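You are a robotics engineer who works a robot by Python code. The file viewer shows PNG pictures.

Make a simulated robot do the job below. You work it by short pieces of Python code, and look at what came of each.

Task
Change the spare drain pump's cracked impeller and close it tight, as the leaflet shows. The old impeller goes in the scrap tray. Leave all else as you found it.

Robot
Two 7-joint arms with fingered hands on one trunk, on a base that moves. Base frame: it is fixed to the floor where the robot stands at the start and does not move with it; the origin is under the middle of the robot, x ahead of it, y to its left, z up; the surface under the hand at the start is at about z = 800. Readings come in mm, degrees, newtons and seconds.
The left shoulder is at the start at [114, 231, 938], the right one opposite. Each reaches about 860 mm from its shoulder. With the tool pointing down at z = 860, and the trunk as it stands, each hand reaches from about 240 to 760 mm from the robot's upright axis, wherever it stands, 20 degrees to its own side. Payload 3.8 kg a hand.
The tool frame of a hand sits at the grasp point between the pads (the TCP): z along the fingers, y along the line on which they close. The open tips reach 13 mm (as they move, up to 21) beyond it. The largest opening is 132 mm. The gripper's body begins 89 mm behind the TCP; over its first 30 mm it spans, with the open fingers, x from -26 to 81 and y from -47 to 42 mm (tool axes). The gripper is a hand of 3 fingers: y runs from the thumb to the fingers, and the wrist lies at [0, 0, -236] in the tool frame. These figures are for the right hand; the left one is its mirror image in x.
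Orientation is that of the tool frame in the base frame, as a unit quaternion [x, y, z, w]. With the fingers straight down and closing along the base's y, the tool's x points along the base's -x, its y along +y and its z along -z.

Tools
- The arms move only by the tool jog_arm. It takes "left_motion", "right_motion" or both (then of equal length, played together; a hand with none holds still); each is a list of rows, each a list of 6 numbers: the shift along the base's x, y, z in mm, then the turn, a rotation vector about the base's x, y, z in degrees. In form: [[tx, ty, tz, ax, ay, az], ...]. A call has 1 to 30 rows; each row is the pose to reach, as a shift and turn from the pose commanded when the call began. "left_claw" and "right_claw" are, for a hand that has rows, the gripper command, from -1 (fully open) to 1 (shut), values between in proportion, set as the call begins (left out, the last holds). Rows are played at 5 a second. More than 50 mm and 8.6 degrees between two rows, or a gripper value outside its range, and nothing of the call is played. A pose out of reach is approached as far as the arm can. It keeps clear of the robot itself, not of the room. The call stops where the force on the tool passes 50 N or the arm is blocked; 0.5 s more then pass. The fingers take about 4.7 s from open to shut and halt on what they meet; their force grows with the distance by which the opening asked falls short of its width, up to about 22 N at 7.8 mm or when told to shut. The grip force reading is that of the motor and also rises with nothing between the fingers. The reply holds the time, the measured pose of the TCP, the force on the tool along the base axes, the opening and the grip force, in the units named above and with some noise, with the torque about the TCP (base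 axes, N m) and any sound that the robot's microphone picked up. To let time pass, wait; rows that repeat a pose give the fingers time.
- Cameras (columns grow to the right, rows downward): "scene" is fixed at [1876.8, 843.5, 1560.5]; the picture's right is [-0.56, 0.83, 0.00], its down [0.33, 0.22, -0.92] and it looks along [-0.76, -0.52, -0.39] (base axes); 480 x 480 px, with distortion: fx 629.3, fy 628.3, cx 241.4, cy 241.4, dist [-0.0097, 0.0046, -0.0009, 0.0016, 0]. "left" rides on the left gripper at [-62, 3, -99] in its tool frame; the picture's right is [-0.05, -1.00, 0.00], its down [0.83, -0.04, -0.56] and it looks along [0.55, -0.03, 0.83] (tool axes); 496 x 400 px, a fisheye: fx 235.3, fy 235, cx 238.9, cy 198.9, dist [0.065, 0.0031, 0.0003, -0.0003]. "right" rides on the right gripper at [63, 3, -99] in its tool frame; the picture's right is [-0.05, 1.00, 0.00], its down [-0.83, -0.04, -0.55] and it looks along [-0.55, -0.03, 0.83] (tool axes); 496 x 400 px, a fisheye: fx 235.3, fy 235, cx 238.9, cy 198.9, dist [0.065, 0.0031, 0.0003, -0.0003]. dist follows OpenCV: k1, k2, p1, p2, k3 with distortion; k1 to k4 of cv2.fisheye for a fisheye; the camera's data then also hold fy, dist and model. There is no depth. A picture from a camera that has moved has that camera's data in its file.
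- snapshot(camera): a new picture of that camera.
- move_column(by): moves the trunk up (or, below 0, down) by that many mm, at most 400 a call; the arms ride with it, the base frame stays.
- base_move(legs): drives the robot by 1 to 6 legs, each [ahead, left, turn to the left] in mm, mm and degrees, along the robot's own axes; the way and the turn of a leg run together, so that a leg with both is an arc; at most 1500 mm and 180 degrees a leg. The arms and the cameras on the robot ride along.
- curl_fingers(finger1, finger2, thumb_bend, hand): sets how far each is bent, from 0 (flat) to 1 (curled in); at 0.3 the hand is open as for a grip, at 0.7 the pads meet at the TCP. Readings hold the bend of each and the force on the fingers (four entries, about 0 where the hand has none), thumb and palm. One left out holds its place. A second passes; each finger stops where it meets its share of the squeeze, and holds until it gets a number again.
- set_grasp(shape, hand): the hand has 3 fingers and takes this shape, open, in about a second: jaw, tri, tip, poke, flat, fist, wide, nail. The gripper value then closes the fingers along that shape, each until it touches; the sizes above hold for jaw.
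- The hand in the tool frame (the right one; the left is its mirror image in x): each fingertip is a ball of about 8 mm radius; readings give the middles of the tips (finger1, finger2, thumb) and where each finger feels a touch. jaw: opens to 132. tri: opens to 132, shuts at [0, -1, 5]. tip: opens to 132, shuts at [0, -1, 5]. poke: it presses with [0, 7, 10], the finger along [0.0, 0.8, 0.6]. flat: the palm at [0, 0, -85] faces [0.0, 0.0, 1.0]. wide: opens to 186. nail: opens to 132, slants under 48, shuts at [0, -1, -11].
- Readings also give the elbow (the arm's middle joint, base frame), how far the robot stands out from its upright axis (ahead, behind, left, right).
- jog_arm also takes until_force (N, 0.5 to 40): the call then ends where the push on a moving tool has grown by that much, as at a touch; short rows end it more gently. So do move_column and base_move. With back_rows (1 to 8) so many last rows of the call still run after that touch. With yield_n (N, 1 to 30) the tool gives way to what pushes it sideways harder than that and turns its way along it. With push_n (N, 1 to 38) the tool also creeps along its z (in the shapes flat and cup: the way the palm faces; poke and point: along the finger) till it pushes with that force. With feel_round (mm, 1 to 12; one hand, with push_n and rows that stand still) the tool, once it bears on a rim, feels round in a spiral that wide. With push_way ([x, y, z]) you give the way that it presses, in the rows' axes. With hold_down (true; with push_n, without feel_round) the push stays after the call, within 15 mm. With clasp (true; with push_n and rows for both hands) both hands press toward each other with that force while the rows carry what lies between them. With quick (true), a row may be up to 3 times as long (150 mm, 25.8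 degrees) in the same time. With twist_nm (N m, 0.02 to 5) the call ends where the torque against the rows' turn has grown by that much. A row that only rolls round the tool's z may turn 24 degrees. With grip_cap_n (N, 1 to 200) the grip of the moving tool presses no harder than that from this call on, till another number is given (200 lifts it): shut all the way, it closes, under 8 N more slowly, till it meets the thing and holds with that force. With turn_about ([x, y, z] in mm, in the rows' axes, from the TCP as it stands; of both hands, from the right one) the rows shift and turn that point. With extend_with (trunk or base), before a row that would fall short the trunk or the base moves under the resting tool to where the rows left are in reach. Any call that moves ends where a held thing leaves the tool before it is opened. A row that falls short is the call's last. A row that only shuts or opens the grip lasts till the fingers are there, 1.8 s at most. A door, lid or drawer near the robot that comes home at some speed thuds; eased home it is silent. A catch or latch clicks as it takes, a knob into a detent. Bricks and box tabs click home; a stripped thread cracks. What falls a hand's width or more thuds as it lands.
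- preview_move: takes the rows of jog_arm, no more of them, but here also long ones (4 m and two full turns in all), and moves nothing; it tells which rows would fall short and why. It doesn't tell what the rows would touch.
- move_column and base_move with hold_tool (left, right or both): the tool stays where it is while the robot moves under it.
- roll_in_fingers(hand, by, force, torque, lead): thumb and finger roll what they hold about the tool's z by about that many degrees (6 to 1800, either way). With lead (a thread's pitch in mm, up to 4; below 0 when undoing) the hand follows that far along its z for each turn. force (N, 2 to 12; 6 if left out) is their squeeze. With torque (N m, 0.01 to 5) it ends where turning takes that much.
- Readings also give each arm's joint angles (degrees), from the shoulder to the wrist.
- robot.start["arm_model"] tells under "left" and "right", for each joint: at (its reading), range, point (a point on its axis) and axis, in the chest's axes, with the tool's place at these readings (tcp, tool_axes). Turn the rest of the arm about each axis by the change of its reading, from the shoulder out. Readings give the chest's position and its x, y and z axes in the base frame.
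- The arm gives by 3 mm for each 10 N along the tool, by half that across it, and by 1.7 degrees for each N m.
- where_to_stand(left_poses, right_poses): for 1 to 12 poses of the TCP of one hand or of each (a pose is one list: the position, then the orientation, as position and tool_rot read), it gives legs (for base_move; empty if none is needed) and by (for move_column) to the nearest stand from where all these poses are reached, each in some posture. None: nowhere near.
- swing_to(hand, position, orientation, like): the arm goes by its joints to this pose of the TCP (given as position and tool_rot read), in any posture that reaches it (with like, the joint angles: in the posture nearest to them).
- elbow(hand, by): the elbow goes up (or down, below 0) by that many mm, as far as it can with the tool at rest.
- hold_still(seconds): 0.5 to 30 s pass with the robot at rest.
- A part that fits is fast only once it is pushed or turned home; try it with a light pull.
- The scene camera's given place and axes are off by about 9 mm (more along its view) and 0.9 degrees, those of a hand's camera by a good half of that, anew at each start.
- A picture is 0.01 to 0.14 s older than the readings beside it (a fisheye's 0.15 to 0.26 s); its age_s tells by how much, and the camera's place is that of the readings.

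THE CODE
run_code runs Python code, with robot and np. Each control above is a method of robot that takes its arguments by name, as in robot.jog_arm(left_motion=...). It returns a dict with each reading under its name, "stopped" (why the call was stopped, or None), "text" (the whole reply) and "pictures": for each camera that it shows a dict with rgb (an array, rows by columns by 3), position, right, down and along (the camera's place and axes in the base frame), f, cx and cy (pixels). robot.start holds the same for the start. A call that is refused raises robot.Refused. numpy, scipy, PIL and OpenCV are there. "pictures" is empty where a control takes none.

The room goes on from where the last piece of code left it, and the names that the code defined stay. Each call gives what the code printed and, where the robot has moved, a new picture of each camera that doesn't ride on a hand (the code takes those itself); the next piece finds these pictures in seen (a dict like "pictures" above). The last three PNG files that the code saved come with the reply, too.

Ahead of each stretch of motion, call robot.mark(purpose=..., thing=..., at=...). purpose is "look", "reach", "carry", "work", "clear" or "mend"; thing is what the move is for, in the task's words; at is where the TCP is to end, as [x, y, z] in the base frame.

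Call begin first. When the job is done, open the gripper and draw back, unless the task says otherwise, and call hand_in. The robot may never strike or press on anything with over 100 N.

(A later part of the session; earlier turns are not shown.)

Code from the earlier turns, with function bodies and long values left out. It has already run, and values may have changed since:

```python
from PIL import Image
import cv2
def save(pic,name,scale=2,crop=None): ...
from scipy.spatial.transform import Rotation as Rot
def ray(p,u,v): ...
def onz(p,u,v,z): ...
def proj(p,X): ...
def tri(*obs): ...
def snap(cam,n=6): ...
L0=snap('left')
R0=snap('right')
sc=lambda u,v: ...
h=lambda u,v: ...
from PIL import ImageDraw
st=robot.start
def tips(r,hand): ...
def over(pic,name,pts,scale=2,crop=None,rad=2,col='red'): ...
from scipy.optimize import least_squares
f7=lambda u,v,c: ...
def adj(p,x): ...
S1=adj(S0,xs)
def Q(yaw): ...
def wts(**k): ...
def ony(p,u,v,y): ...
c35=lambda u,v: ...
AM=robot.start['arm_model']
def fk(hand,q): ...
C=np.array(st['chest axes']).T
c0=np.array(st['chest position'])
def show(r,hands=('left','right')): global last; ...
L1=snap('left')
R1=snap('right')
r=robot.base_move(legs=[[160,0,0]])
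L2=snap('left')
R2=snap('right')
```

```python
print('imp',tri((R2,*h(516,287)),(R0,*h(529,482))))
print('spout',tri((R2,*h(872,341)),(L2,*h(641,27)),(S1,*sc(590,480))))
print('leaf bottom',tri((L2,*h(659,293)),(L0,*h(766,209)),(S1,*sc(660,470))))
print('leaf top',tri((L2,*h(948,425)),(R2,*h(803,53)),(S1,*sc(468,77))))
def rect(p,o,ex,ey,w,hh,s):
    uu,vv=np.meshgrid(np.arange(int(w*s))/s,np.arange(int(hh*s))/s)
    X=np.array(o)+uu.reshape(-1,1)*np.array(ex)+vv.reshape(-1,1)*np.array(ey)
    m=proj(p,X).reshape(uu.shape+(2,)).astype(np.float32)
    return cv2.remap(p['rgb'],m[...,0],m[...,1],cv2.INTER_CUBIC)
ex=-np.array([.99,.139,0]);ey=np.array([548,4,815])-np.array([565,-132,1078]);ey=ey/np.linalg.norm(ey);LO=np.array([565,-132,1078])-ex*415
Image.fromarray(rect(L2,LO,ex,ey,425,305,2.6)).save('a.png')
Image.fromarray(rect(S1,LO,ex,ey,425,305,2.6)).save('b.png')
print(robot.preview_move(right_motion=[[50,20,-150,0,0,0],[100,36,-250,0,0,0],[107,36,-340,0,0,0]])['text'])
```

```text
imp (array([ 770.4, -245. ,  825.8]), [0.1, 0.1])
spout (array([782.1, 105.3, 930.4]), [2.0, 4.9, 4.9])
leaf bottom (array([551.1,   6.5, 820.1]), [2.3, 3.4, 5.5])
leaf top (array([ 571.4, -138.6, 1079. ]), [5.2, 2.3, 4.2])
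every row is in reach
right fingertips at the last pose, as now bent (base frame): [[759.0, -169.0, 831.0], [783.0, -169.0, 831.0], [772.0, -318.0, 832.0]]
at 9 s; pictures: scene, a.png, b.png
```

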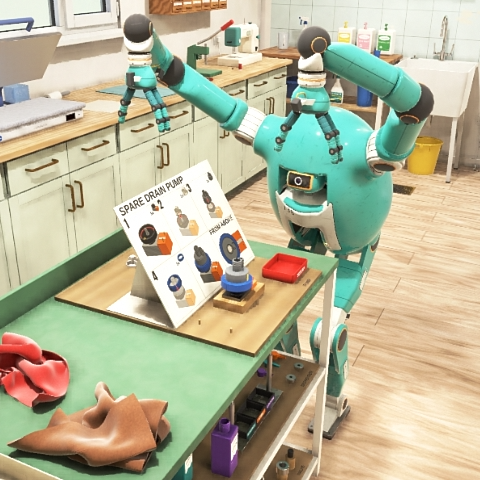

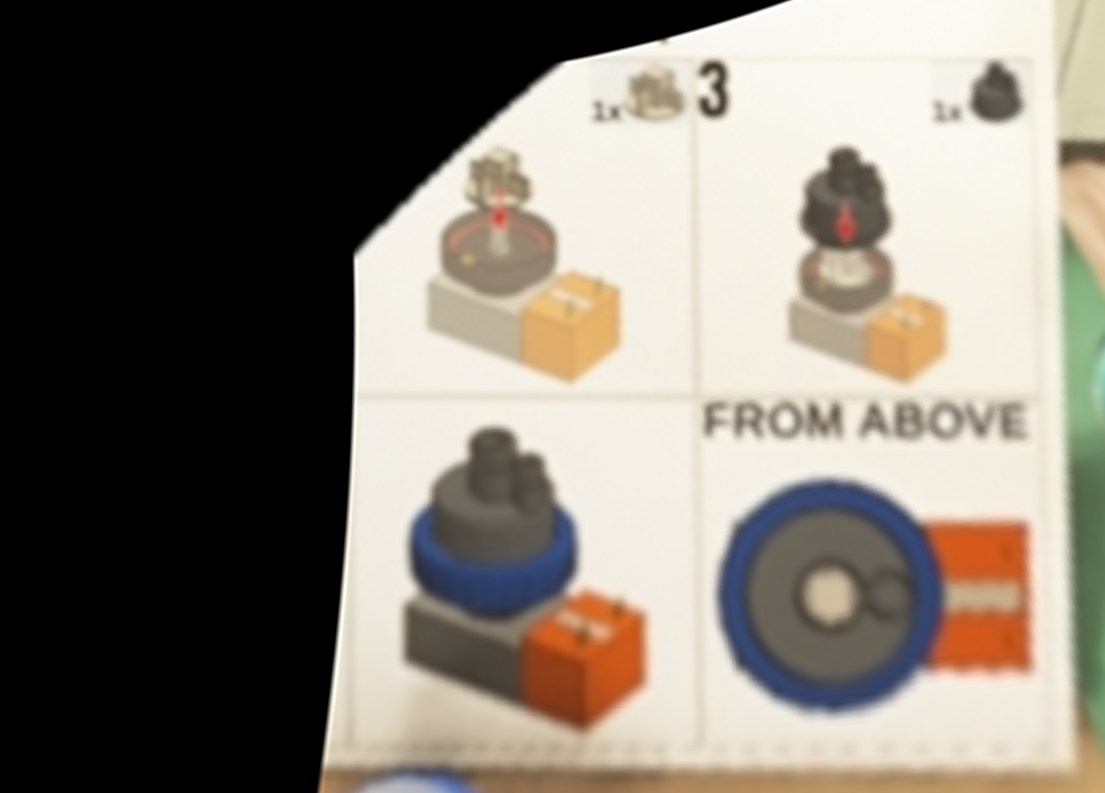

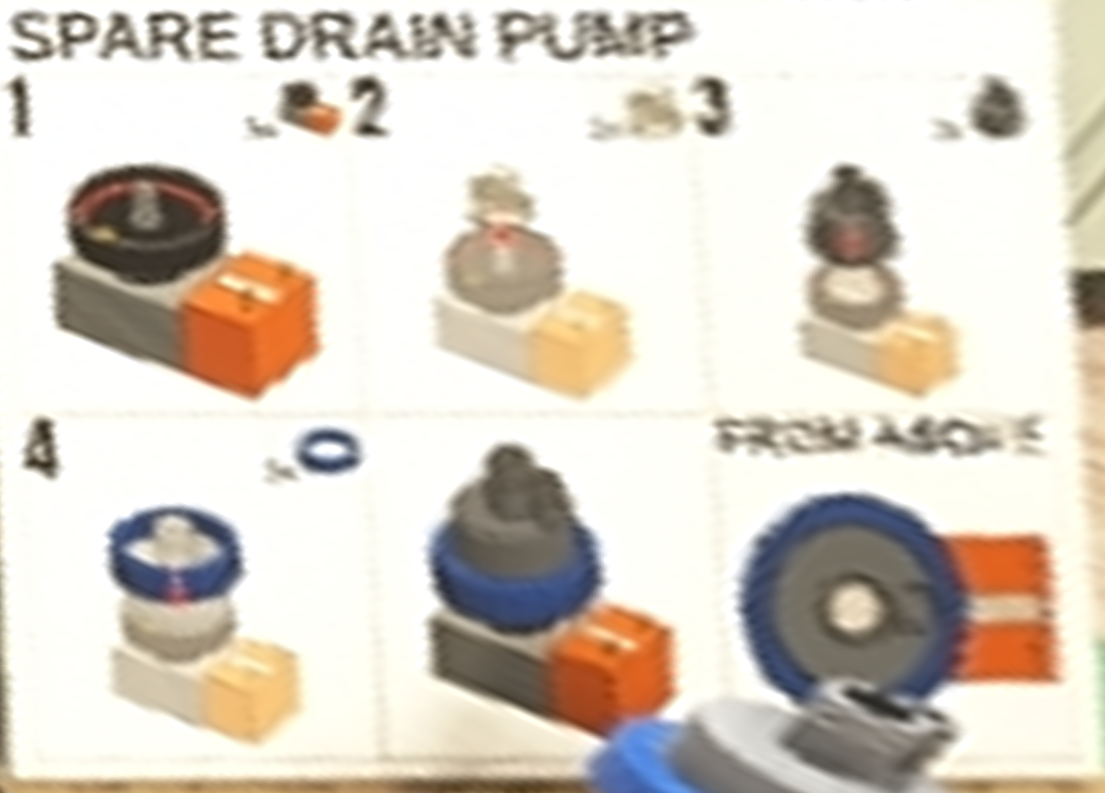

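```python
DOWN=Rot.from_quat([0,1,0,0])
def RY(yaw): return Rot.from_euler('z',yaw,degrees=True)*DOWN
def pos(hd): return np.array(last[hd+'_position'],float)
def rot(hd): return Rot.from_quat(last[hd+'_tool_rot'])
def yaw_of(hd): return (rot(hd)*DOWN.inv()).as_euler('ZYX',degrees=True)[0]
def claw(op): return float(np.clip(1-2*op/132.,-1,1))
def path(hd,wps,R1=None,step=35,astep=7.,n=None,blend=25,rspan=(0,1),rv=None):
    """smooth rows through way points (absolute), turning on the way"""
    p0=pos(hd);W=[p0]+[np.array(w,float) for w in wps]
    pts=[W[0]]
    for i in range(1,len(W)-1):
        a,b,c=W[i-1],W[i],W[i+1];la=np.linalg.norm(b-a);lc=np.linalg.norm(c-b)
        A=b+(a-b)/la*min(blend,la/2);Cc=b+(c-b)/lc*min(blend,lc/2)
        for t in np.linspace(0,1,9):pts.append((1-t)**2*A+2*t*(1-t)*b+t*t*Cc)
    pts.append(W[-1]);pts=np.array(pts);s=np.r_[0,np.cumsum(np.linalg.norm(np.diff(pts,axis=0),axis=1))]
    if rv is None: rv=np.zeros(3) if R1 is None else (R1*rot(hd).inv()).as_rotvec(degrees=True)
    rv=np.array(rv,float)
    if n is None: n=int(np.ceil(max(s[-1]/step,np.linalg.norm(rv)/astep,1)))+1
    w=np.ones(n)
    if n>2:w[0]=w[-1]=.5
    f=np.cumsum(w)/w.sum()
    rows=[]
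    for t in f:
        p=np.array([np.interp(t*s[-1],s,pts[:,k]) for k in range(3)])
        tr=np.clip((t-rspan[0])/(rspan[1]-rspan[0]),0,1)
        rows.append(np.r_[p-p0,rv*tr].round(3).tolist())
    return rows
def go(hd,wps,R1=None,op=None,pk={},**k):
    rows=path(hd,wps,R1,**pk);a={hd+'_motion':rows}
    if op is not None:a[hd+'_claw']=claw(op)
    r=robot.jog_arm(**a,**k);show(r,(hd,));return r
robot.mark(purpose='reach',thing='new impeller',at=[770,-245,840])
r=robot.set_grasp(shape='tip',hand='right');show(r,('right',));print(r['right_fingertips'])
r=go('right',[[740,-258,1020],[768,-246,900]],RY(0),op=50)
print(r['right_fingertips'])
R3=snap('right');save(R3,'r.png')
u,v=proj(R3,[770,-245,826])[0].astype(int);save(R3,'r2.png',10,(u-45,v-45,u+45,v+45));print(u,v)
```

```text
t 9.6 stopped: None
right [665.0, -277.9, 1174.3] ypr [0.1 0.  0. ] F [-0.2, 0.5, -1.5] T [0.01, 0.01, -0.01] open 131.7 gf 0.0 [0.0, 0.0, 0.0, 0.1, 0.0, 0.0] q [154.7, 66.8, -95.8, 61.7, -62.8, 115.3, 119.6]
   trunk travel left (down, up): [-366.0, 115.0]
   robot x, y, heading: [122.5, -1.5, 0.1]
   chest position: [166.7, -1.1, 1065.0]
   chest axes: [[0.8858, 0.0, -0.464], [0.0, 1.0, 0.0], [0.464, 0.0, 0.8858]]
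   stops so far: 1
[[11.1, 73.6, 4.4], [-11.7, 73.6, 4.5], [0.7, -74.6, 4.8]]
t 12.1 stopped: None
right [766.9, -245.7, 900.7] ypr [0.1 0.1 0. ] F [0.2, 0.2, 0.1] T [-0.01, -0.01, 0.01] open 48.8 gf 0.0 [0.0, 0.0, 0.0, 0.1, 0.0, 0.0] q [127.3, 58.3, -99.6, 63.8, -68.4, 83.7, 119.4]
   right joints allow a turn about the tool's z of: [50.0, -290.0]
   trunk travel left (down, up): [-366.0, 115.0]
   robot x, y, heading: [122.5, -1.5, 0.1]
   chest position: [166.7, -1.1, 1065.3]
   chest axes: [[0.8861, 0.0, -0.4635], [0.0, 1.0, 0.0], [0.4635, 0.0, 0.8861]]
   stops so far: 1
[[11.7, 31.5, 5.0], [-11.5, 32.3, 4.9], [0.4, -33.3, 3.8]]
240 144
at 12 s; pictures: scene, r.png, r2.png
```

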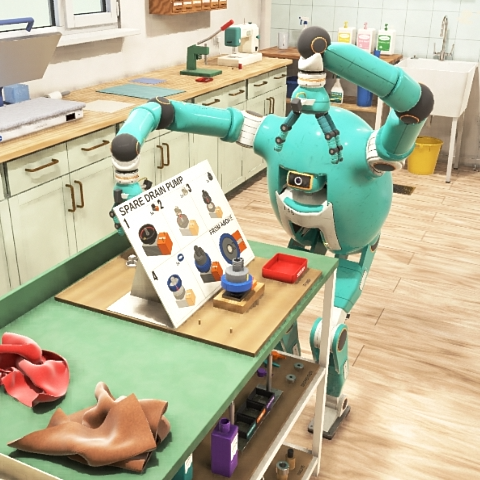

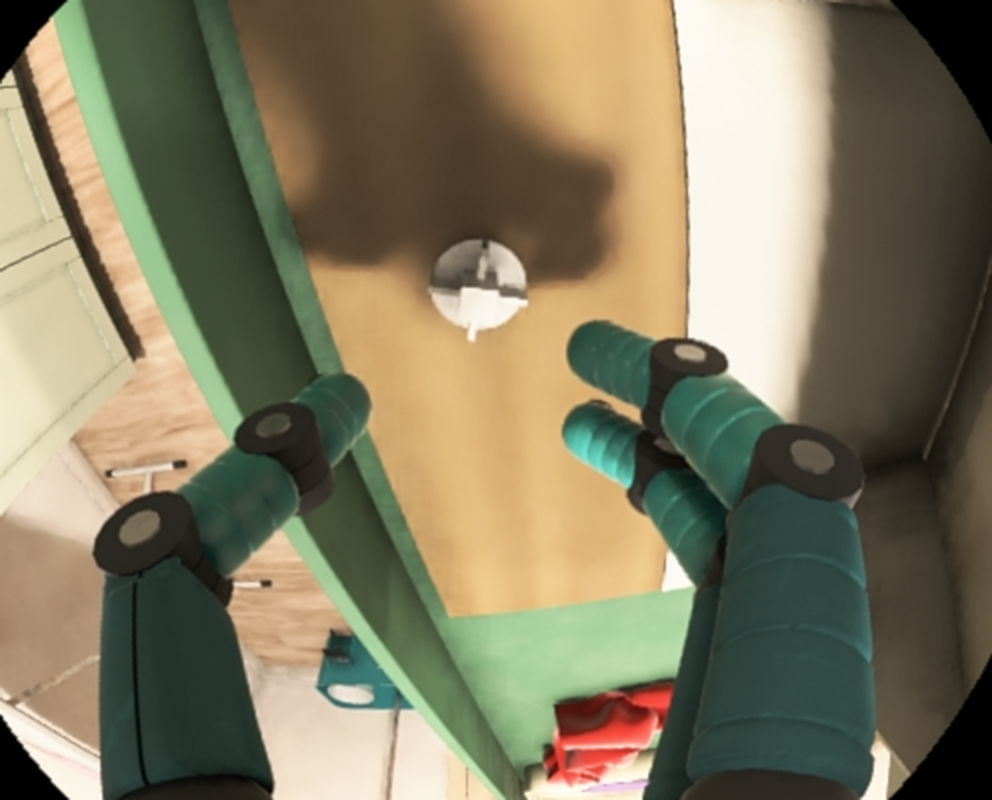

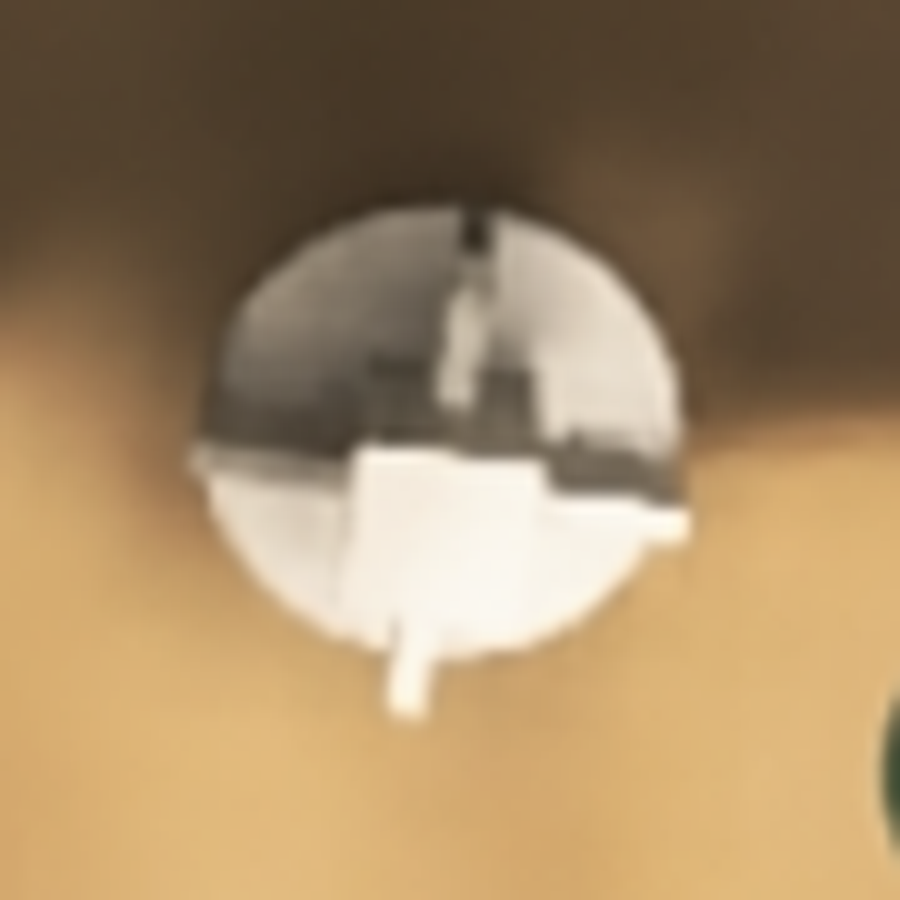

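```python
def circ(c,rad,n=60):
    a=np.linspace(0,2*np.pi,n,endpoint=False);return np.array(c,float)+rad*np.c_[np.cos(a),np.sin(a),0*a]
def ball(p,c,rad=8,n=40):
    d=c-p['position'];D=np.linalg.norm(d);d=d/D;e1=np.cross(d,[0.3,0.5,0.1]);e1/=np.linalg.norm(e1);e2=np.cross(d,e1)
    a=np.linspace(0,2*np.pi,n,endpoint=False);rr=rad/np.sqrt(1-(rad/D)**2)
    return c+rr*(np.outer(np.cos(a),e1)+np.outer(np.sin(a),e2))
r3=r
over(R3,'a.png',np.vstack([ball(R3,c) for c in tips(r,'right')]),5,(130,140,350,260),rad=1.5)
over(R2,'b.png',np.vstack([ball(R2,c) for c in tips(dict(right_position=[665.0, -277.9, 1174.3],right_tool_rot=RY(0.1).as_quat(),right_fingertips=st['right_fingertips']),'right')]),3.4,(70,140,410,260),rad=1.2)
g=lambda u,v:(195+(u+.5)/10-.5,99+(v+.5)/10-.5)
g0=lambda u,v:(235+(u+.5)/10-.5,212+(v+.5)/10-.5)
print('boss near L',tri((R3,*g(358,445)),(R0,*g0(266,350))),'near R',tri((R3,*g(546,464)),(R0,*g0(350,348))))
print('vane tip',tri((R3,*g(690,527)),(R0,*g0(411,345))))
print('disc near',tri((R3,*g(476,205)),(R0,*g0(320,200))))
for z in(812,815):print([onz(R3,*g(*q),z) for q in[(205,440),(686,440),(445,205),(445,660)]])
for z in(838,):print([onz(R3,*g(*q),z) for q in[(358,445),(546,464),(340,620)]])
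for z in(826,):print([onz(R3,*g(*q),z) for q in[(190,458),(690,527),(476,258),(407,720)]])
```

```text
boss near L (array([ 760.3, -252. ,  849.5]), [0.4, 0.4]) near R (array([ 762.8, -238.6,  847.8]), [0.4, 0.4])
vane tip (array([ 771.1, -227.5,  839.7]), [0.9, 0.9])
disc near (array([ 750.3, -242.1,  824.4]), [0.9, 0.9])
[array([ 772.63, -266.6 ,  812.  ]), array([ 774.6 , -226.21,  812.  ]), array([ 753.5 , -245.46,  812.  ]), array([ 794.25, -247.46,  812.  ])]
[array([ 771.56, -266.23,  815.  ]), array([ 773.5 , -226.48,  815.  ]), array([ 752.74, -245.43,  815.  ]), array([ 792.84, -247.39,  815.  ])]
[array([ 764.39, -252.3 ,  838.  ]), array([ 766.52, -238.75,  838.  ]), array([ 778.26, -254.57,  838.  ])]
[array([ 769.06, -266.17,  826.  ]), array([ 776.82, -227.17,  826.  ]), array([ 754.16, -243.17,  826.  ]), array([ 792.97, -250.53,  826.  ])]
at 12 s; pictures: a.png, b.png
```

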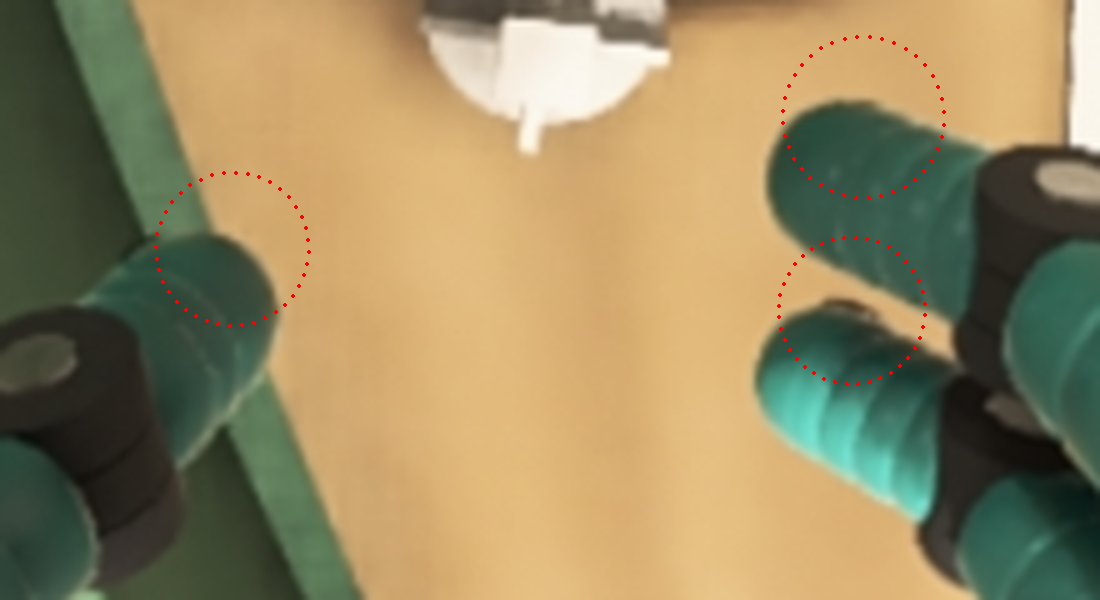

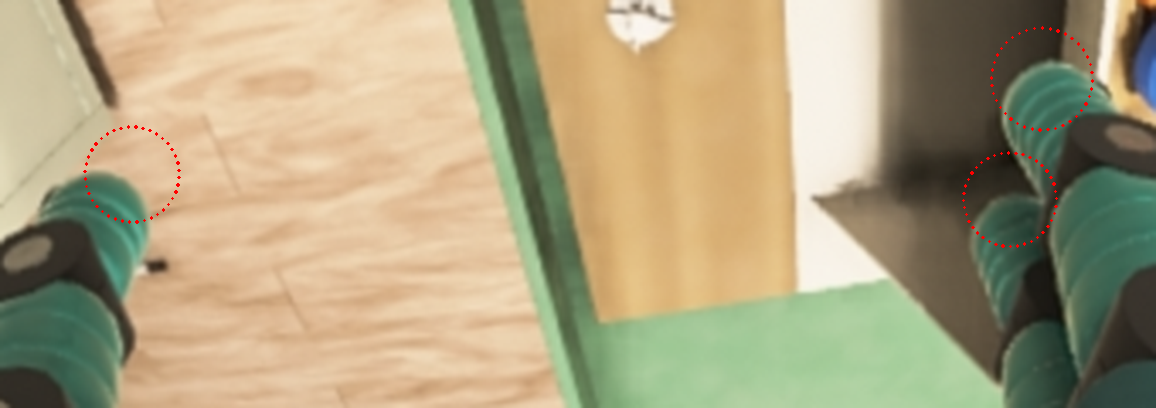

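```python
def cal(p,x):
    q=dict(p);Rc=np.stack([p['right'],p['down'],p['along']],1)
    R2_=Rc@Rot.from_rotvec(x[:3],degrees=True).as_matrix()
    q['right'],q['down'],q['along']=R2_.T;q['position']=p['position']+Rc@np.array(x[3:6]);return q
def rays(p,uv):
    K=np.array([[p['f'],0,p['cx']],[0,p['fy'],p['cy']],[0,0,1]]);pt=np.array(uv,float).reshape(-1,1,2)
    n=(cv2.fisheye.undistortPoints(pt,K,np.array(p['dist'],float)) if p['model']=='fisheye' else cv2.undistortPoints(pt,K,np.array(p['dist'],float)))[:,0]
    d=np.outer(n[:,0],p['right'])+np.outer(n[:,1],p['down'])+p['along'];return d/np.linalg.norm(d,axis=1)[:,None]
sift=cv2.SIFT_create(contrastThreshold=0.015)
def feats(p):
    if 'kp' not in p:
        gr=cv2.cvtColor(p['rgb'],cv2.COLOR_RGB2GRAY);m=np.zeros_like(gr);cv2.circle(m,(239,199),265,255,-1)
        k,d=sift.detectAndCompute(gr,m);p['kp']=np.array([q.pt for q in k])-.25;p['de']=d
    return p['kp'],p['de']
def epi(a,b,ua,ub):
    da=rays(a,ua);db=rays(b,ub);t=b['position']-a['position'];t=t/np.linalg.norm(t)
    na=np.cross(t,da);nb=np.cross(t,db)
    return 235*np.sum(na*db,1)/np.sqrt(np.sum(na**2,1)+np.sum(nb**2,1))
def match(a,b,thr=6):
    ka,da=feats(a);kb,db=feats(b);ms=cv2.BFMatcher().knnMatch(da,db,k=2)
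    ms=[m for m,n in ms if m.distance<.72*n.distance]
    ua=ka[[m.queryIdx for m in ms]];ub=kb[[m.trainIdx for m in ms]]
    ok=(np.linalg.norm(ua-ub,axis=1)>12)&(abs(epi(a,b,ua,ub))<thr)
    return a,b,ua[ok],ub[ok]
MR=[match(a,b) for a,b in[(R0,R1),(R0,R2),(R1,R2),(R2,R3),(R0,R3),(R1,R3)]]
ML=[match(a,b) for a,b in[(L0,L1),(L0,L2),(L1,L2)]]
print([len(m[2]) for m in MR+ML])
cr=lambda u,v,c,s:(c[0]+(u+.5)/s-.5,c[1]+(v+.5)/s-.5)
TR=[(R3,tips(r3,'right'),np.array([cr(*q,(130,140),5) for q in[(845,180),(826,380),(203,310)]])),
    (R0,tips(st,'right'),np.array([cr(*q,(70,140),3.4) for q in[(1052,111),(1015,242),(103,219)]]))]
def fitcam(M,T,wt=1.):
    def res(x):
        e=[epi(cal(a,x),cal(b,x),ua,ub)/.5 for a,b,ua,ub in M if len(ua)]
        e=np.concatenate(e);e=np.sign(e)*np.sqrt(np.log1p(e**2))
        return np.r_[e,np.concatenate([(proj(cal(p,x),X)-uv).ravel()*wt for p,X,uv in T]),x[:3]/.5,x[3:]/5]
    s=least_squares(res,np.zeros(6),diff_step=None);x=s.x
    print(x,'sd',np.sqrt(np.diag(np.linalg.inv(s.jac.T@s.jac))),'epi',[np.median(abs(epi(cal(a,x),cal(b,x),ua,ub))).round(2) for a,b,ua,ub in M if len(ua)],[(proj(cal(p,x),X)-uv).ravel() for p,X,uv in T]);return x
xr=fitcam(MR,TR)
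over(L0,'b.png',np.vstack([ball(L0,c) for c in tips(st,'left')]),3.4,(70,120,410,240),rad=1.2)
a,b=cal(R3,xr),cal(R0,xr)
print('boss near L',tri((a,*g(358,445)),(b,*g0(266,350))),'near R',tri((a,*g(546,464)),(b,*g0(350,348))))
print('vane tip',tri((a,*g(690,527)),(b,*g0(411,345))))
print('disc near',tri((a,*g(476,205)),(b,*g0(320,200))))
print('board far corner',tri((a,*h(449,617)),(b,*h(497,622)),(cal(R2,xr),*h(493,469))),'near',tri((b,*h(394,277)),(cal(R2,xr),*h(406,99))))
```

```text
[195, 181, 263, 16, 24, 19, 102, 65, 122]
[ 0.05 -0.51 -0.21  3.75 -6.85  3.99] sd [0.08 0.11 0.09 0.37 0.27 0.53] epi [np.float64(0.14), np.float64(0.14), np.float64(0.17), np.float64(0.25), np.float64(0.08), np.float64(0.09)] [array([ 0.7 ,  0.74,  2.18, -0.4 , -1.09,  0.94]), array([-1.23,  1.28, -0.62, -0.86, -0.25, -2.11])]
boss near L (array([ 757.6, -250.4,  840.7]), [1.1, 1.1]) near R (array([ 760. , -236.9,  839.1]), [0.3, 0.3])
vane tip (array([ 768.3, -225.9,  831. ]), [0.2, 0.2])
disc near (array([ 747.3, -240.7,  815.8]), [0.1, 0.1])
board far corner (array([1013.1, -278.1,  813.9]), [1.5, 1.8, 1.2]) near (array([ 580.1, -338.9,  804.7]), [0.8, 0.8])
at 12 s; pictures: b.png
```

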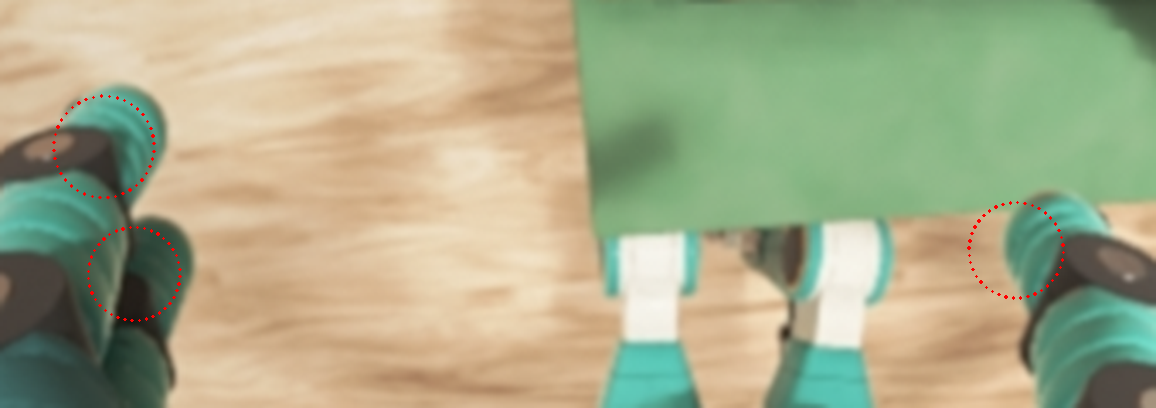

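```python
TL=[(L0,tips(st,'left'),np.array([cr(*q,(70,120),3.4) for q in[(116,136),(146,262),(1053,240)]]))]
xl=fitcam(ML,TL)
def seg(a,b,n=8): return np.linspace(np.array(a,float),np.array(b,float),n)
def imp_model(c,yaw,zd,zv,zb,rd=20,hb=7):
    Rz=Rot.from_euler('z',yaw,degrees=True)
    P=[circ([0,0,zd],rd,48)]
    for k in range(4):
        Rk=Rot.from_euler('z',90*k,degrees=True)
        P+= [Rk.apply(seg([hb,-hb,zb],[hb,hb,zb])),Rk.apply(seg([hb,0,zv],[rd-.5,0,zv])),Rk.apply(seg([rd-.5,0,zd],[rd-.5,0,zv],5))]
    return Rz.apply(np.vstack(P))+[c[0],c[1],0]
a=cal(R3,xr)
print([onz(a,*g(*q),814) for q in[(205,440),(686,440),(445,205),(445,660)]])
print([onz(a,*g(*q),839) for q in[(358,445),(546,464),(340,620)]])
print([onz(a,*g(*q),828) for q in[(190,458),(690,527),(476,258),(407,720)]])
def multi(pics,pts,c,name,half=35,size=500):
    ims=[]
    for p in pics:
        u,v=proj(p,c)[0].round().astype(int);hw=int(round(half*p['f']/np.linalg.norm(p['position']-c)))
        over(p,'/tmp/t.png',pts,size/(2*hw),(u-hw,v-hw,u+hw,v+hw),rad=1);ims.append(np.array(Image.open('/tmp/t.png').resize((size,size))))
    if len(ims)==4: im=np.vstack([np.hstack(ims[:2]),np.hstack(ims[2:])])
    else: im=np.hstack(ims)
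    Image.fromarray(im).save(name)
multi([cal(p,xr) for p in(R3,R0,R1)]+[S1],imp_model([767.3,-244.6],10,814,828,839),np.array([767,-245,825]),'a.png')
```

```text
[ 0.55  0.49  0.63 -6.18  2.81  4.14] sd [0.11 0.16 0.13 0.62 0.38 0.63] epi [np.float64(0.29), np.float64(0.31), np.float64(0.13)] [array([ 0.05, -0.4 ,  0.06,  2.03, -0.29, -1.53])]
[array([ 765.85, -263.37,  814.  ]), array([ 767.66, -224.94,  814.  ]), array([ 747.63, -243.21,  814.  ]), array([ 786.38, -245.17,  814.  ])]
[array([ 757.93, -249.48,  839.  ]), array([ 759.93, -236.62,  839.  ]), array([ 771.11, -251.66,  839.  ])]
[array([ 762.22, -262.73,  828.  ]), array([ 769.51, -225.79,  828.  ]), array([ 748.08, -240.89,  828.  ]), array([ 784.85, -247.94,  828.  ])]
at 12 s; pictures: t.png, a.png
```

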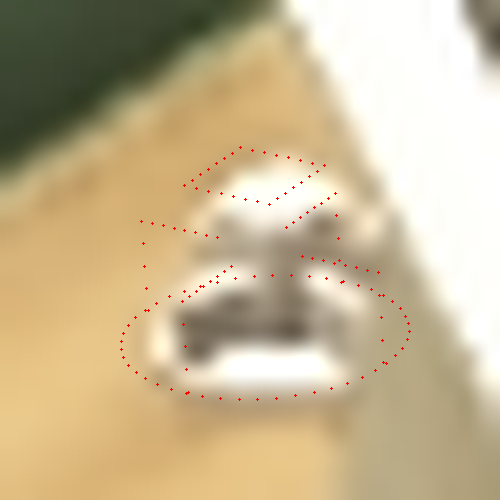

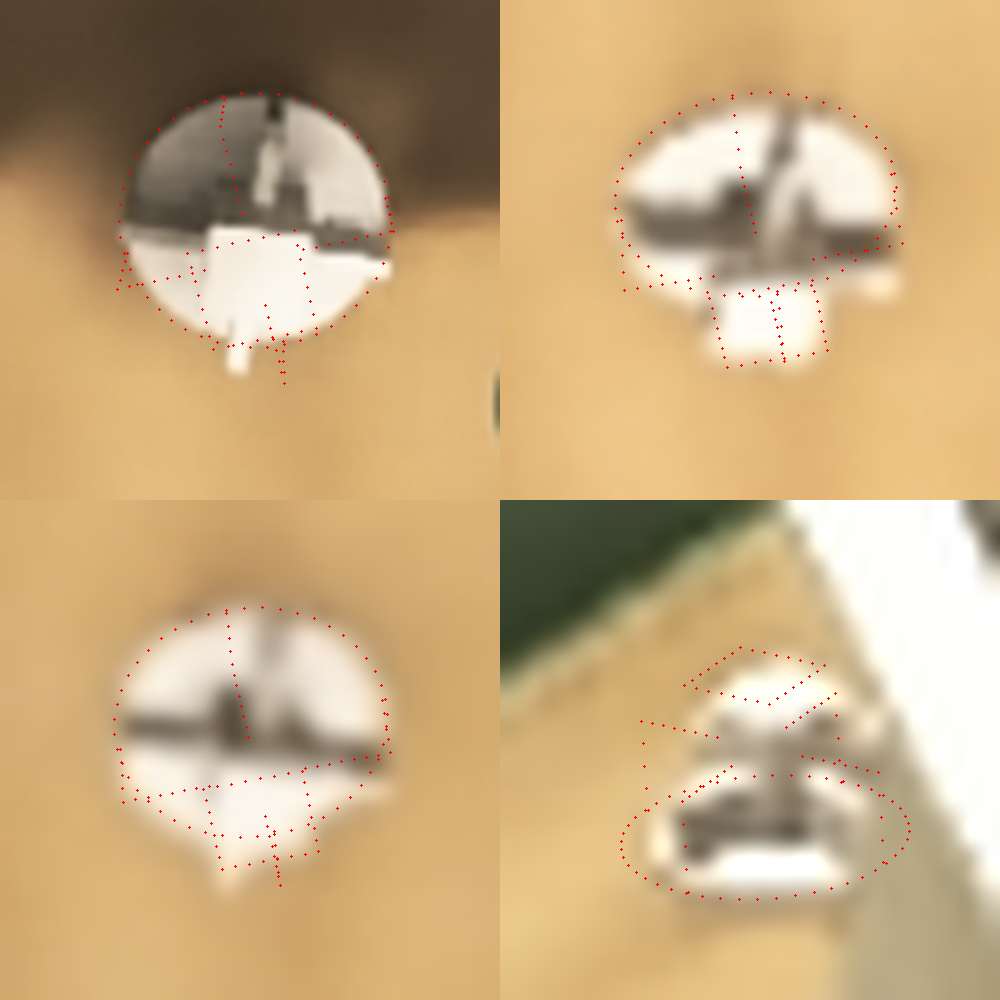

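```python
def snap(cam,n=8):
    ps=[robot.snapshot(camera=cam)['pictures'][cam] for i in range(n+1)][1:]
    p=dict(ps[-1]);p['rgb']=np.mean([q['rgb'] for q in ps],0).round().astype(np.uint8)
    for k in('position','right','down','along'):p[k]=np.mean([q[k] for q in ps],0)
    p['sd']=np.std([q['position'] for q in ps],0)
    return p
def show(r,hands=('left','right')):
    global last
    last=r
    print('t',r['clock'],'stopped:',r['stopped'])
    for hd in hands:
        Rm=Rot.from_quat(r[hd+'_tool_rot'])*DOWN.inv()
        print(hd,r[hd+'_position'],'ypr',Rm.as_euler('ZYX',degrees=True).round(1),'F',r[hd+'_contact_force'],'T',r[hd+'_wrist_torque'],'open',r[hd+'_opening'],'gf',r[hd+'_finger_force'],r[hd+'_finger forces'],'q',r[hd+'_joint angles'],'tips',r[hd+'_fingertips'])
    for l in r['text'].split('\n'):
        if not l.startswith(('left_','right_','clock','stands','at ','chest','trunk','robot x','stops so','stopped')) or 'touch' in l or 'mean' in l: print('  ',l)
def multi(pics,pts,c,name,half=35,size=500,rad=1):
    ims=[];c=np.array(c,float)
    for p in pics:
        u,v=proj(p,c)[0].round().astype(int);hw=int(round(half*p['f']/np.linalg.norm(p['position']-c)));s=size/(2*hw)
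        im=Image.fromarray(p['rgb']).crop((u-hw,v-hw,u+hw,v+hw)).resize((size,size),Image.LANCZOS);d=ImageDraw.Draw(im)
        if len(pts):
          for a,b in proj(p,pts):
            a=(a+.5-u+hw)*s-.5;b=(b+.5-v+hw)*s-.5;d.ellipse([a-rad,b-rad,a+rad,b+rad],fill='red')
        ims.append(np.array(im))
    im=np.vstack([np.hstack(ims[:2]),np.hstack(ims[2:])]) if len(ims)==4 else np.hstack(ims)
    Image.fromarray(im).save(name)
robot.mark(purpose='reach',thing='new impeller',at=[766.8,-244.2,839])
r=go('right',[[766.8,-244.2,856]],RY(-10.5),op=22);r4=r
R4=snap('right');print(R4['sd'],R4['age_s'])
multi([cal(p,xr) for p in(R4,R3,R0,R1)],np.vstack([imp_model([766.8,-244.2],-10.5,814,826,836.5,19.3,6.75)]),np.array([767,-245,825]),'a.png')
over(cal(R4,xr),'b.png',np.vstack([ball(cal(R4,xr),c) for c in tips(r,'right')]),6,(160,130,330,260),rad=1.5)
```

```text
t 13.2 stopped: None
right [766.9, -245.6, 856.9] ypr [-10.6  -0.1   0. ] F [-0.1, -0.6, -0.7] T [-0.03, 0.0, -0.01] open 20.6 gf 0.0 [0.1, 0.0, 0.0, 0.0, 0.0, 0.1] q [123.8, 57.6, -100.9, 65.2, -69.2, 78.8, 130.8] tips [[11.7, 15.1, 4.2], [-12.3, 15.5, 3.2], [0.5, -11.8, 0.4]]
   right joints allow a turn about the tool's z of: [40.0, -300.0]
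[0. 0. 0.] 0.242
at 13 s; pictures: scene, a.png, b.png
```

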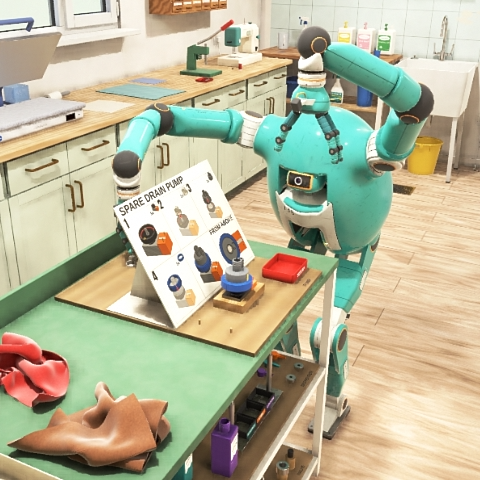

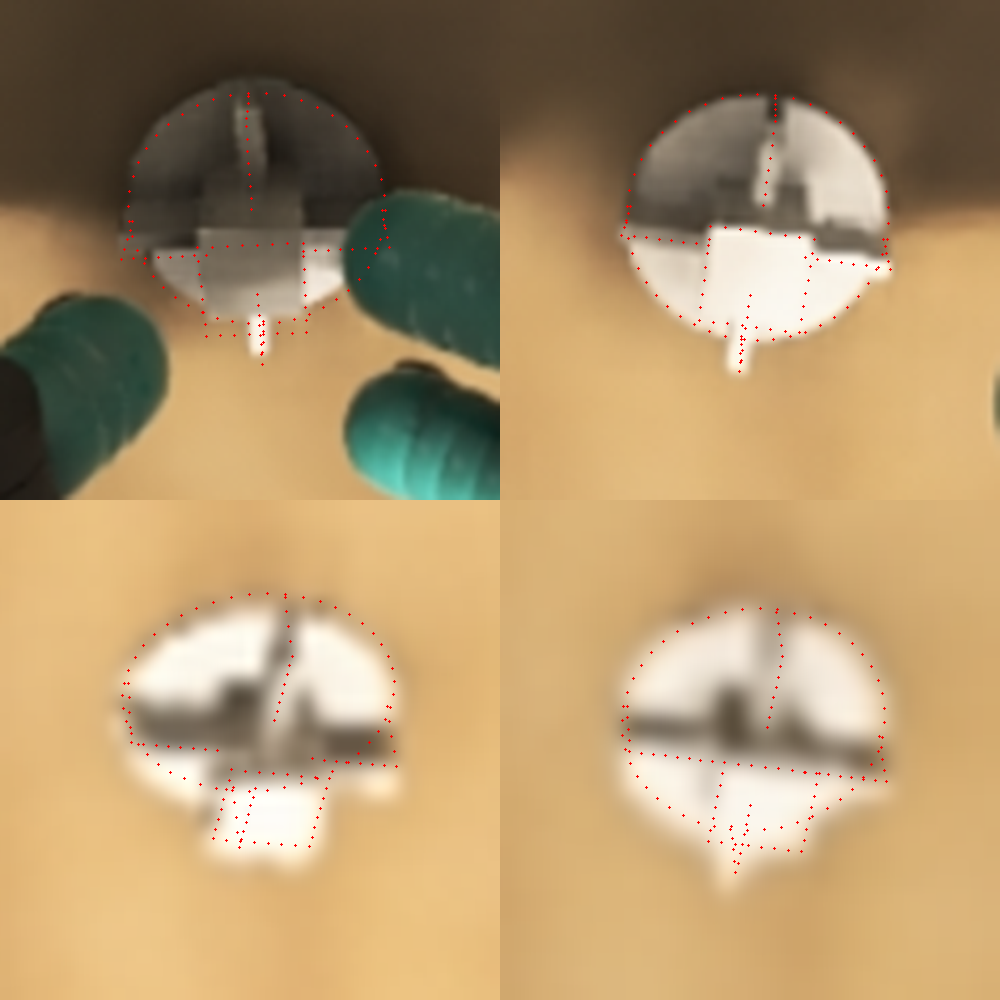

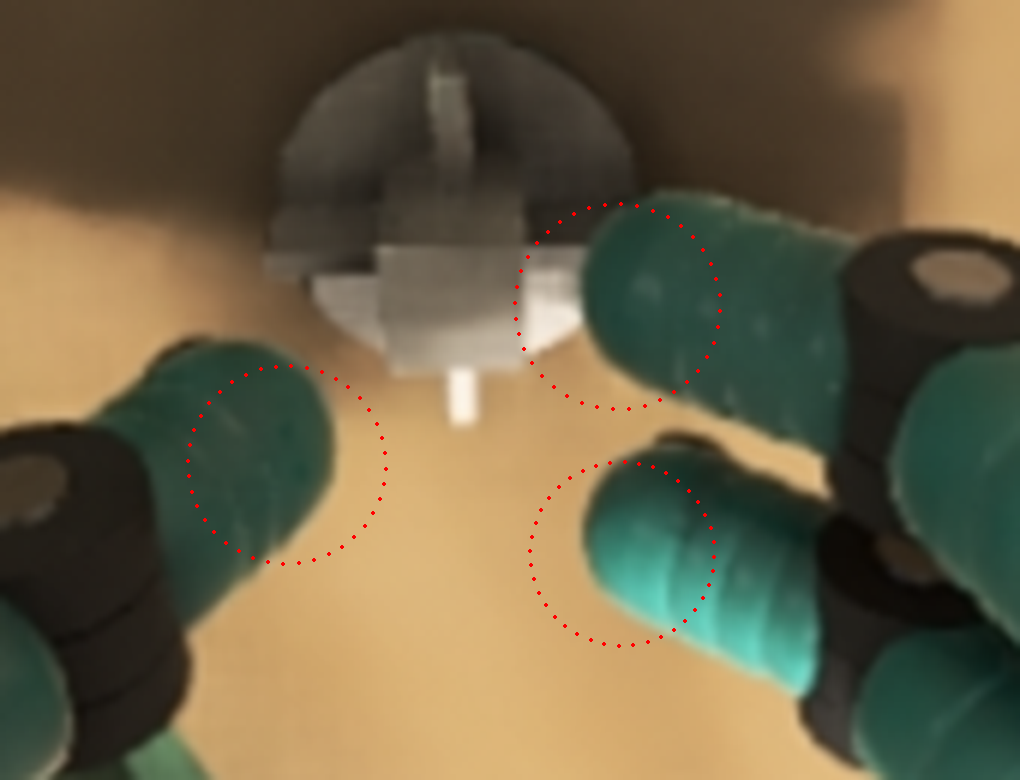

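```python
r=robot.hold_still(seconds=0.5);show(r,('right',));r4=r
R4=snap('right');print(R4['sd'],R4['age_s'],r['right_bend'])
multi([cal(p,xr) for p in(R4,R3)],np.vstack([imp_model([766.8,-244.2],-10.5,814,826,836.5,19.3,6.75)]),np.array([767,-245,825]),'a.png')
over(cal(R4,xr),'b.png',np.vstack([ball(cal(R4,xr),c) for c in tips(r,'right')]),6,(160,130,330,260),rad=1.5)
```

```text
t 13.7 stopped: None
right [766.9, -245.5, 856.8] ypr [-10.6  -0.1   0. ] F [-0.1, 0.5, 0.3] T [-0.03, -0.01, -0.02] open 23.0 gf 0.0 [0.1, 0.1, 0.0, 0.1, 0.0, 0.1] q [123.8, 57.6, -100.9, 65.2, -69.2, 78.8, 130.7] tips [[12.0, 18.1, 5.3], [-12.6, 17.8, 4.5], [0.1, -19.3, 4.1]]
   left_mean force: [-0.08, -0.33, -0.09]
   right_mean force: [-0.24, -0.15, 0.23]
[0. 0. 0.] 0.221 [0.64, 0.64, 0.63]
at 14 s; pictures: scene, a.png, b.png
```

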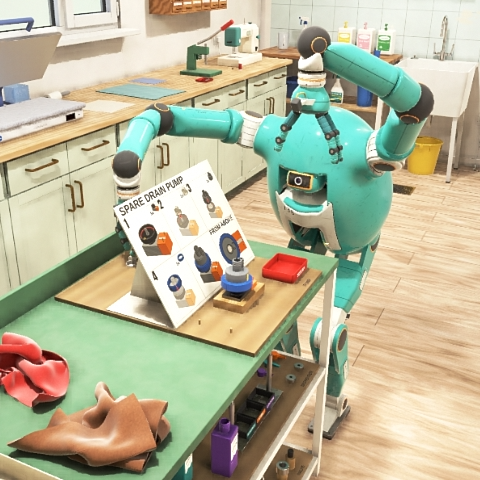

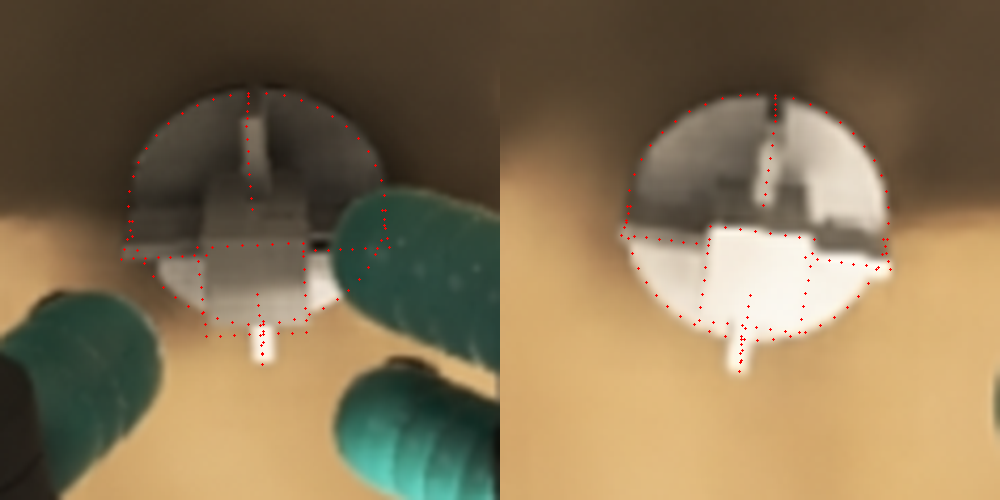

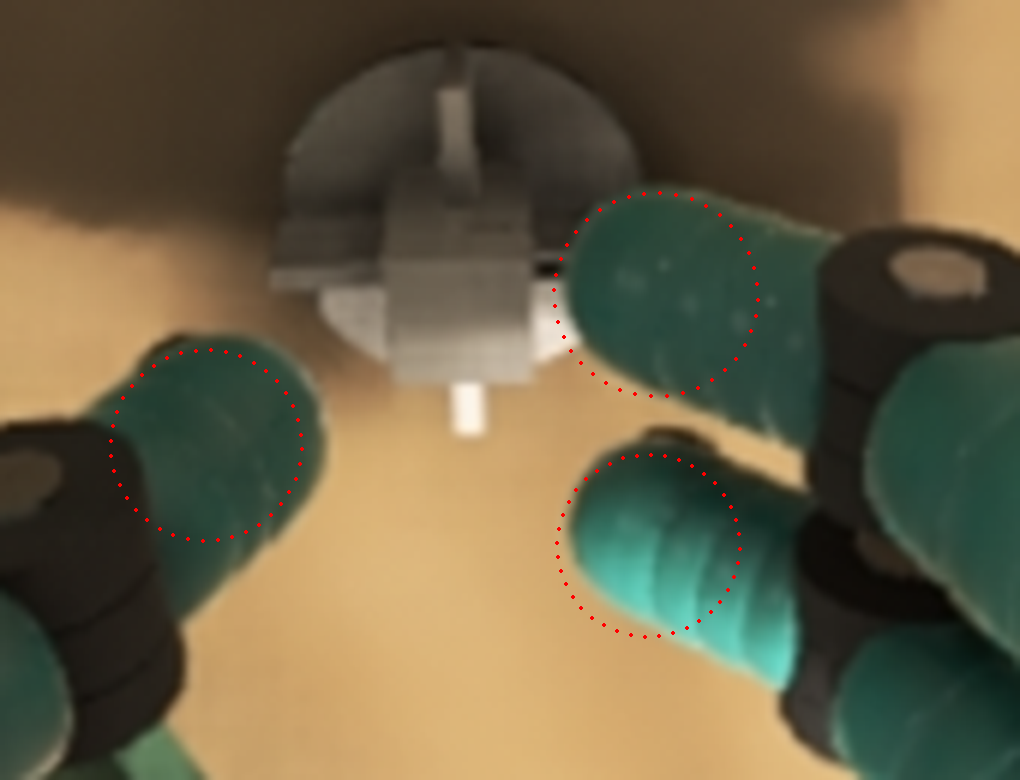

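```python
TR2=[TR[1],(R4,tips(r4,'right'),np.array([cr(*q,(160,130),6) for q in[(668,287),(660,535),(229,430)]]))]
xr=fitcam(MR[:3],TR2)
a=cal(R4,xr);c6=lambda u,v:cr(u,v,(160,130),6)
B=np.array([onz(a,*c6(*q),836.5) for q in[(385,262),(533,257),(535,382),(394,384)]]);print(B,B.mean(0))
print([onz(a,*c6(*q),826) for q in[(455,88),(468,436),(270,280)]])
print('boss near L',tri((a,*c6(385,262)),(cal(R3,xr),*g(358,445)),(cal(R0,xr),*g0(266,350))))
cI=B.mean(0)
r=go('right',[[cI[0],cI[1],846],[cI[0],cI[1],834]],RY(-10.5),pk=dict(step=1.6),until_force=2.5)
R5=snap('right');save(R5,'b.png',6,(160,130,330,260))
```

```text
[ 0.01 -0.36 -0.22  2.39 -6.51  3.77] sd [0.08 0.13 0.09 0.39 0.27 0.57] epi [np.float64(0.15), np.float64(0.14), np.float64(0.16)] [array([ 0.09,  0.66,  0.61, -1.62,  1.31, -2.84]), array([ 0.17,  0.54, -0.08,  0.99, -1.65,  1.76])]
[[ 758.23 -249.61  836.5 ]
 [ 760.79 -236.59  836.5 ]
 [ 773.77 -239.21  836.5 ]
 [ 770.95 -252.23  836.5 ]] [ 765.94 -244.41  836.5 ]
[array([ 747.35, -240.68,  826.  ]), array([ 785.32, -248.64,  826.  ]), array([ 762.58, -263.37,  826.  ])]
boss near L (array([ 757.6, -250.4,  840.5]), [1.8, 0.2, 1.8])
t 17.2 stopped: stopped in row 15 (right hand): the force on the tool changed by as much as was asked; the commanded pose now lies on the row's line, as far along as the tool got
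right [766.1, -243.7, 838.8] ypr [-10.4  -0.1  -0.1] F [0.8, -0.2, 1.7] T [-0.01, 0.03, 0.0] open 21.2 gf 0.1 [0.1, 0.0, 0.0, 0.1, 1.9, 0.1] q [122.1, 57.1, -101.1, 65.6, -69.9, 76.9, 131.2] tips [[12.0, 18.1, 5.3], [-12.6, 17.8, 4.5], [0.1, -19.3, 4.1]]
   right_touch: [-, -, [0.0, -19.4, 12.7]]
   right joints allow a turn about the tool's z of: [40.0, -300.0]
at 17 s; pictures: scene, b.png
```

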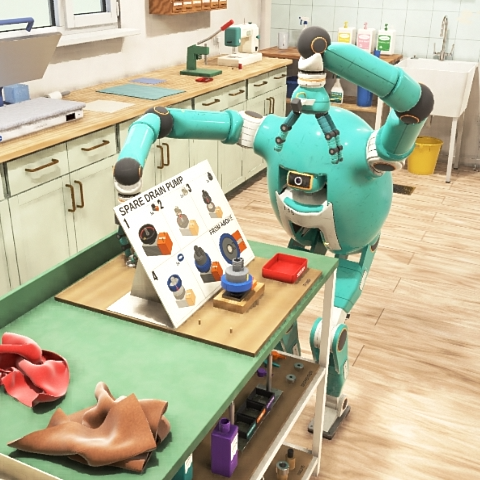

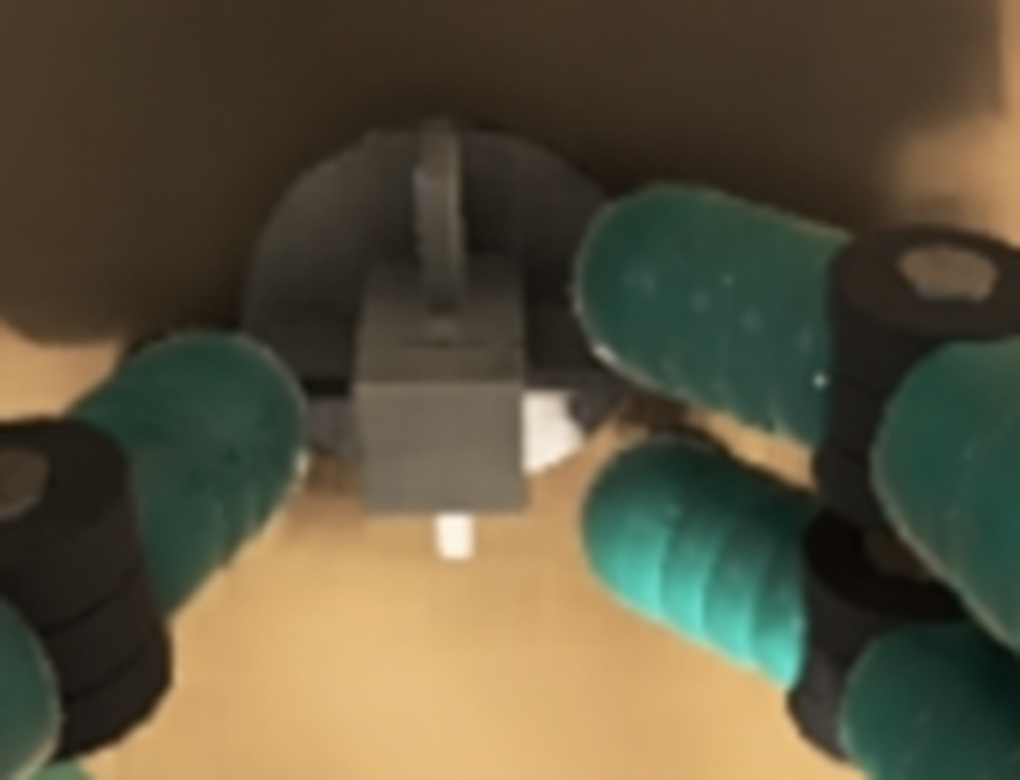

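```python
r=robot.jog_arm(right_motion=[[0.2,-0.2,0.8,0,0,0]]*7,right_claw=1,grip_cap_n=15);show(r,('right',))
R6=snap('right');save(R6,'a.png',6,(160,130,330,260))
if r['right_opening']>6:
    robot.mark(purpose='carry',thing='new impeller',at=[766,-244,875])
    r=robot.jog_arm(right_motion=[[0,0,z,0,0,0] for z in(3,8,15,24,32,36,36)]);show(r,('right',))
    R7=snap('right');save(R7,'b.png',4,(120,70,370,260));r7=r
```

```text
t 19.6 stopped: None
right [766.1, -243.9, 839.2] ypr [-10.4  -0.1   0. ] F [-0.2, -0.5, 0.3] T [-0.01, -0.01, 0.01] open 9.7 gf 10.4 [3.3, 6.3, 0.0, 0.1, 8.6, 0.1] q [122.1, 57.2, -101.1, 65.7, -69.8, 76.9, 131.2] tips [[11.9, 9.0, 3.9], [-12.2, 15.9, 5.5], [0.2, -12.0, 4.6]]
   left_mean force: [0.09, -0.07, -0.02]
   right_mean force: [-0.09, 0.09, 0.68]
   right_touch: [[10.9, 8.3, 9.1], [-8.4, 11.1, 5.9], [-1.7, -13.6, 14.1]]
   right joints allow a turn about the tool's z of: [40.0, -300.0]
t 21.2 stopped: None
right [768.1, -244.6, 874.5] ypr [-10.6  -0.1   0. ] F [-0.6, -0.2, -0.4] T [0.01, -0.03, -0.02] open 9.7 gf 10.7 [3.4, 6.1, 0.1, 0.0, 8.5, 0.0] q [125.1, 57.9, -100.1, 65.0, -69.0, 80.8, 130.8] tips [[11.9, 9.0, 3.9], [-12.2, 15.9, 5.5], [0.2, -12.0, 4.6]]
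   right_touch: [[11.3, 8.3, 9.2], [-8.3, 10.7, 5.9], [-1.6, -13.9, 14.2]]
   right joints allow a turn about the tool's z of: [40.0, -300.0]
at 21 s; pictures: scene, a.png, b.png
```

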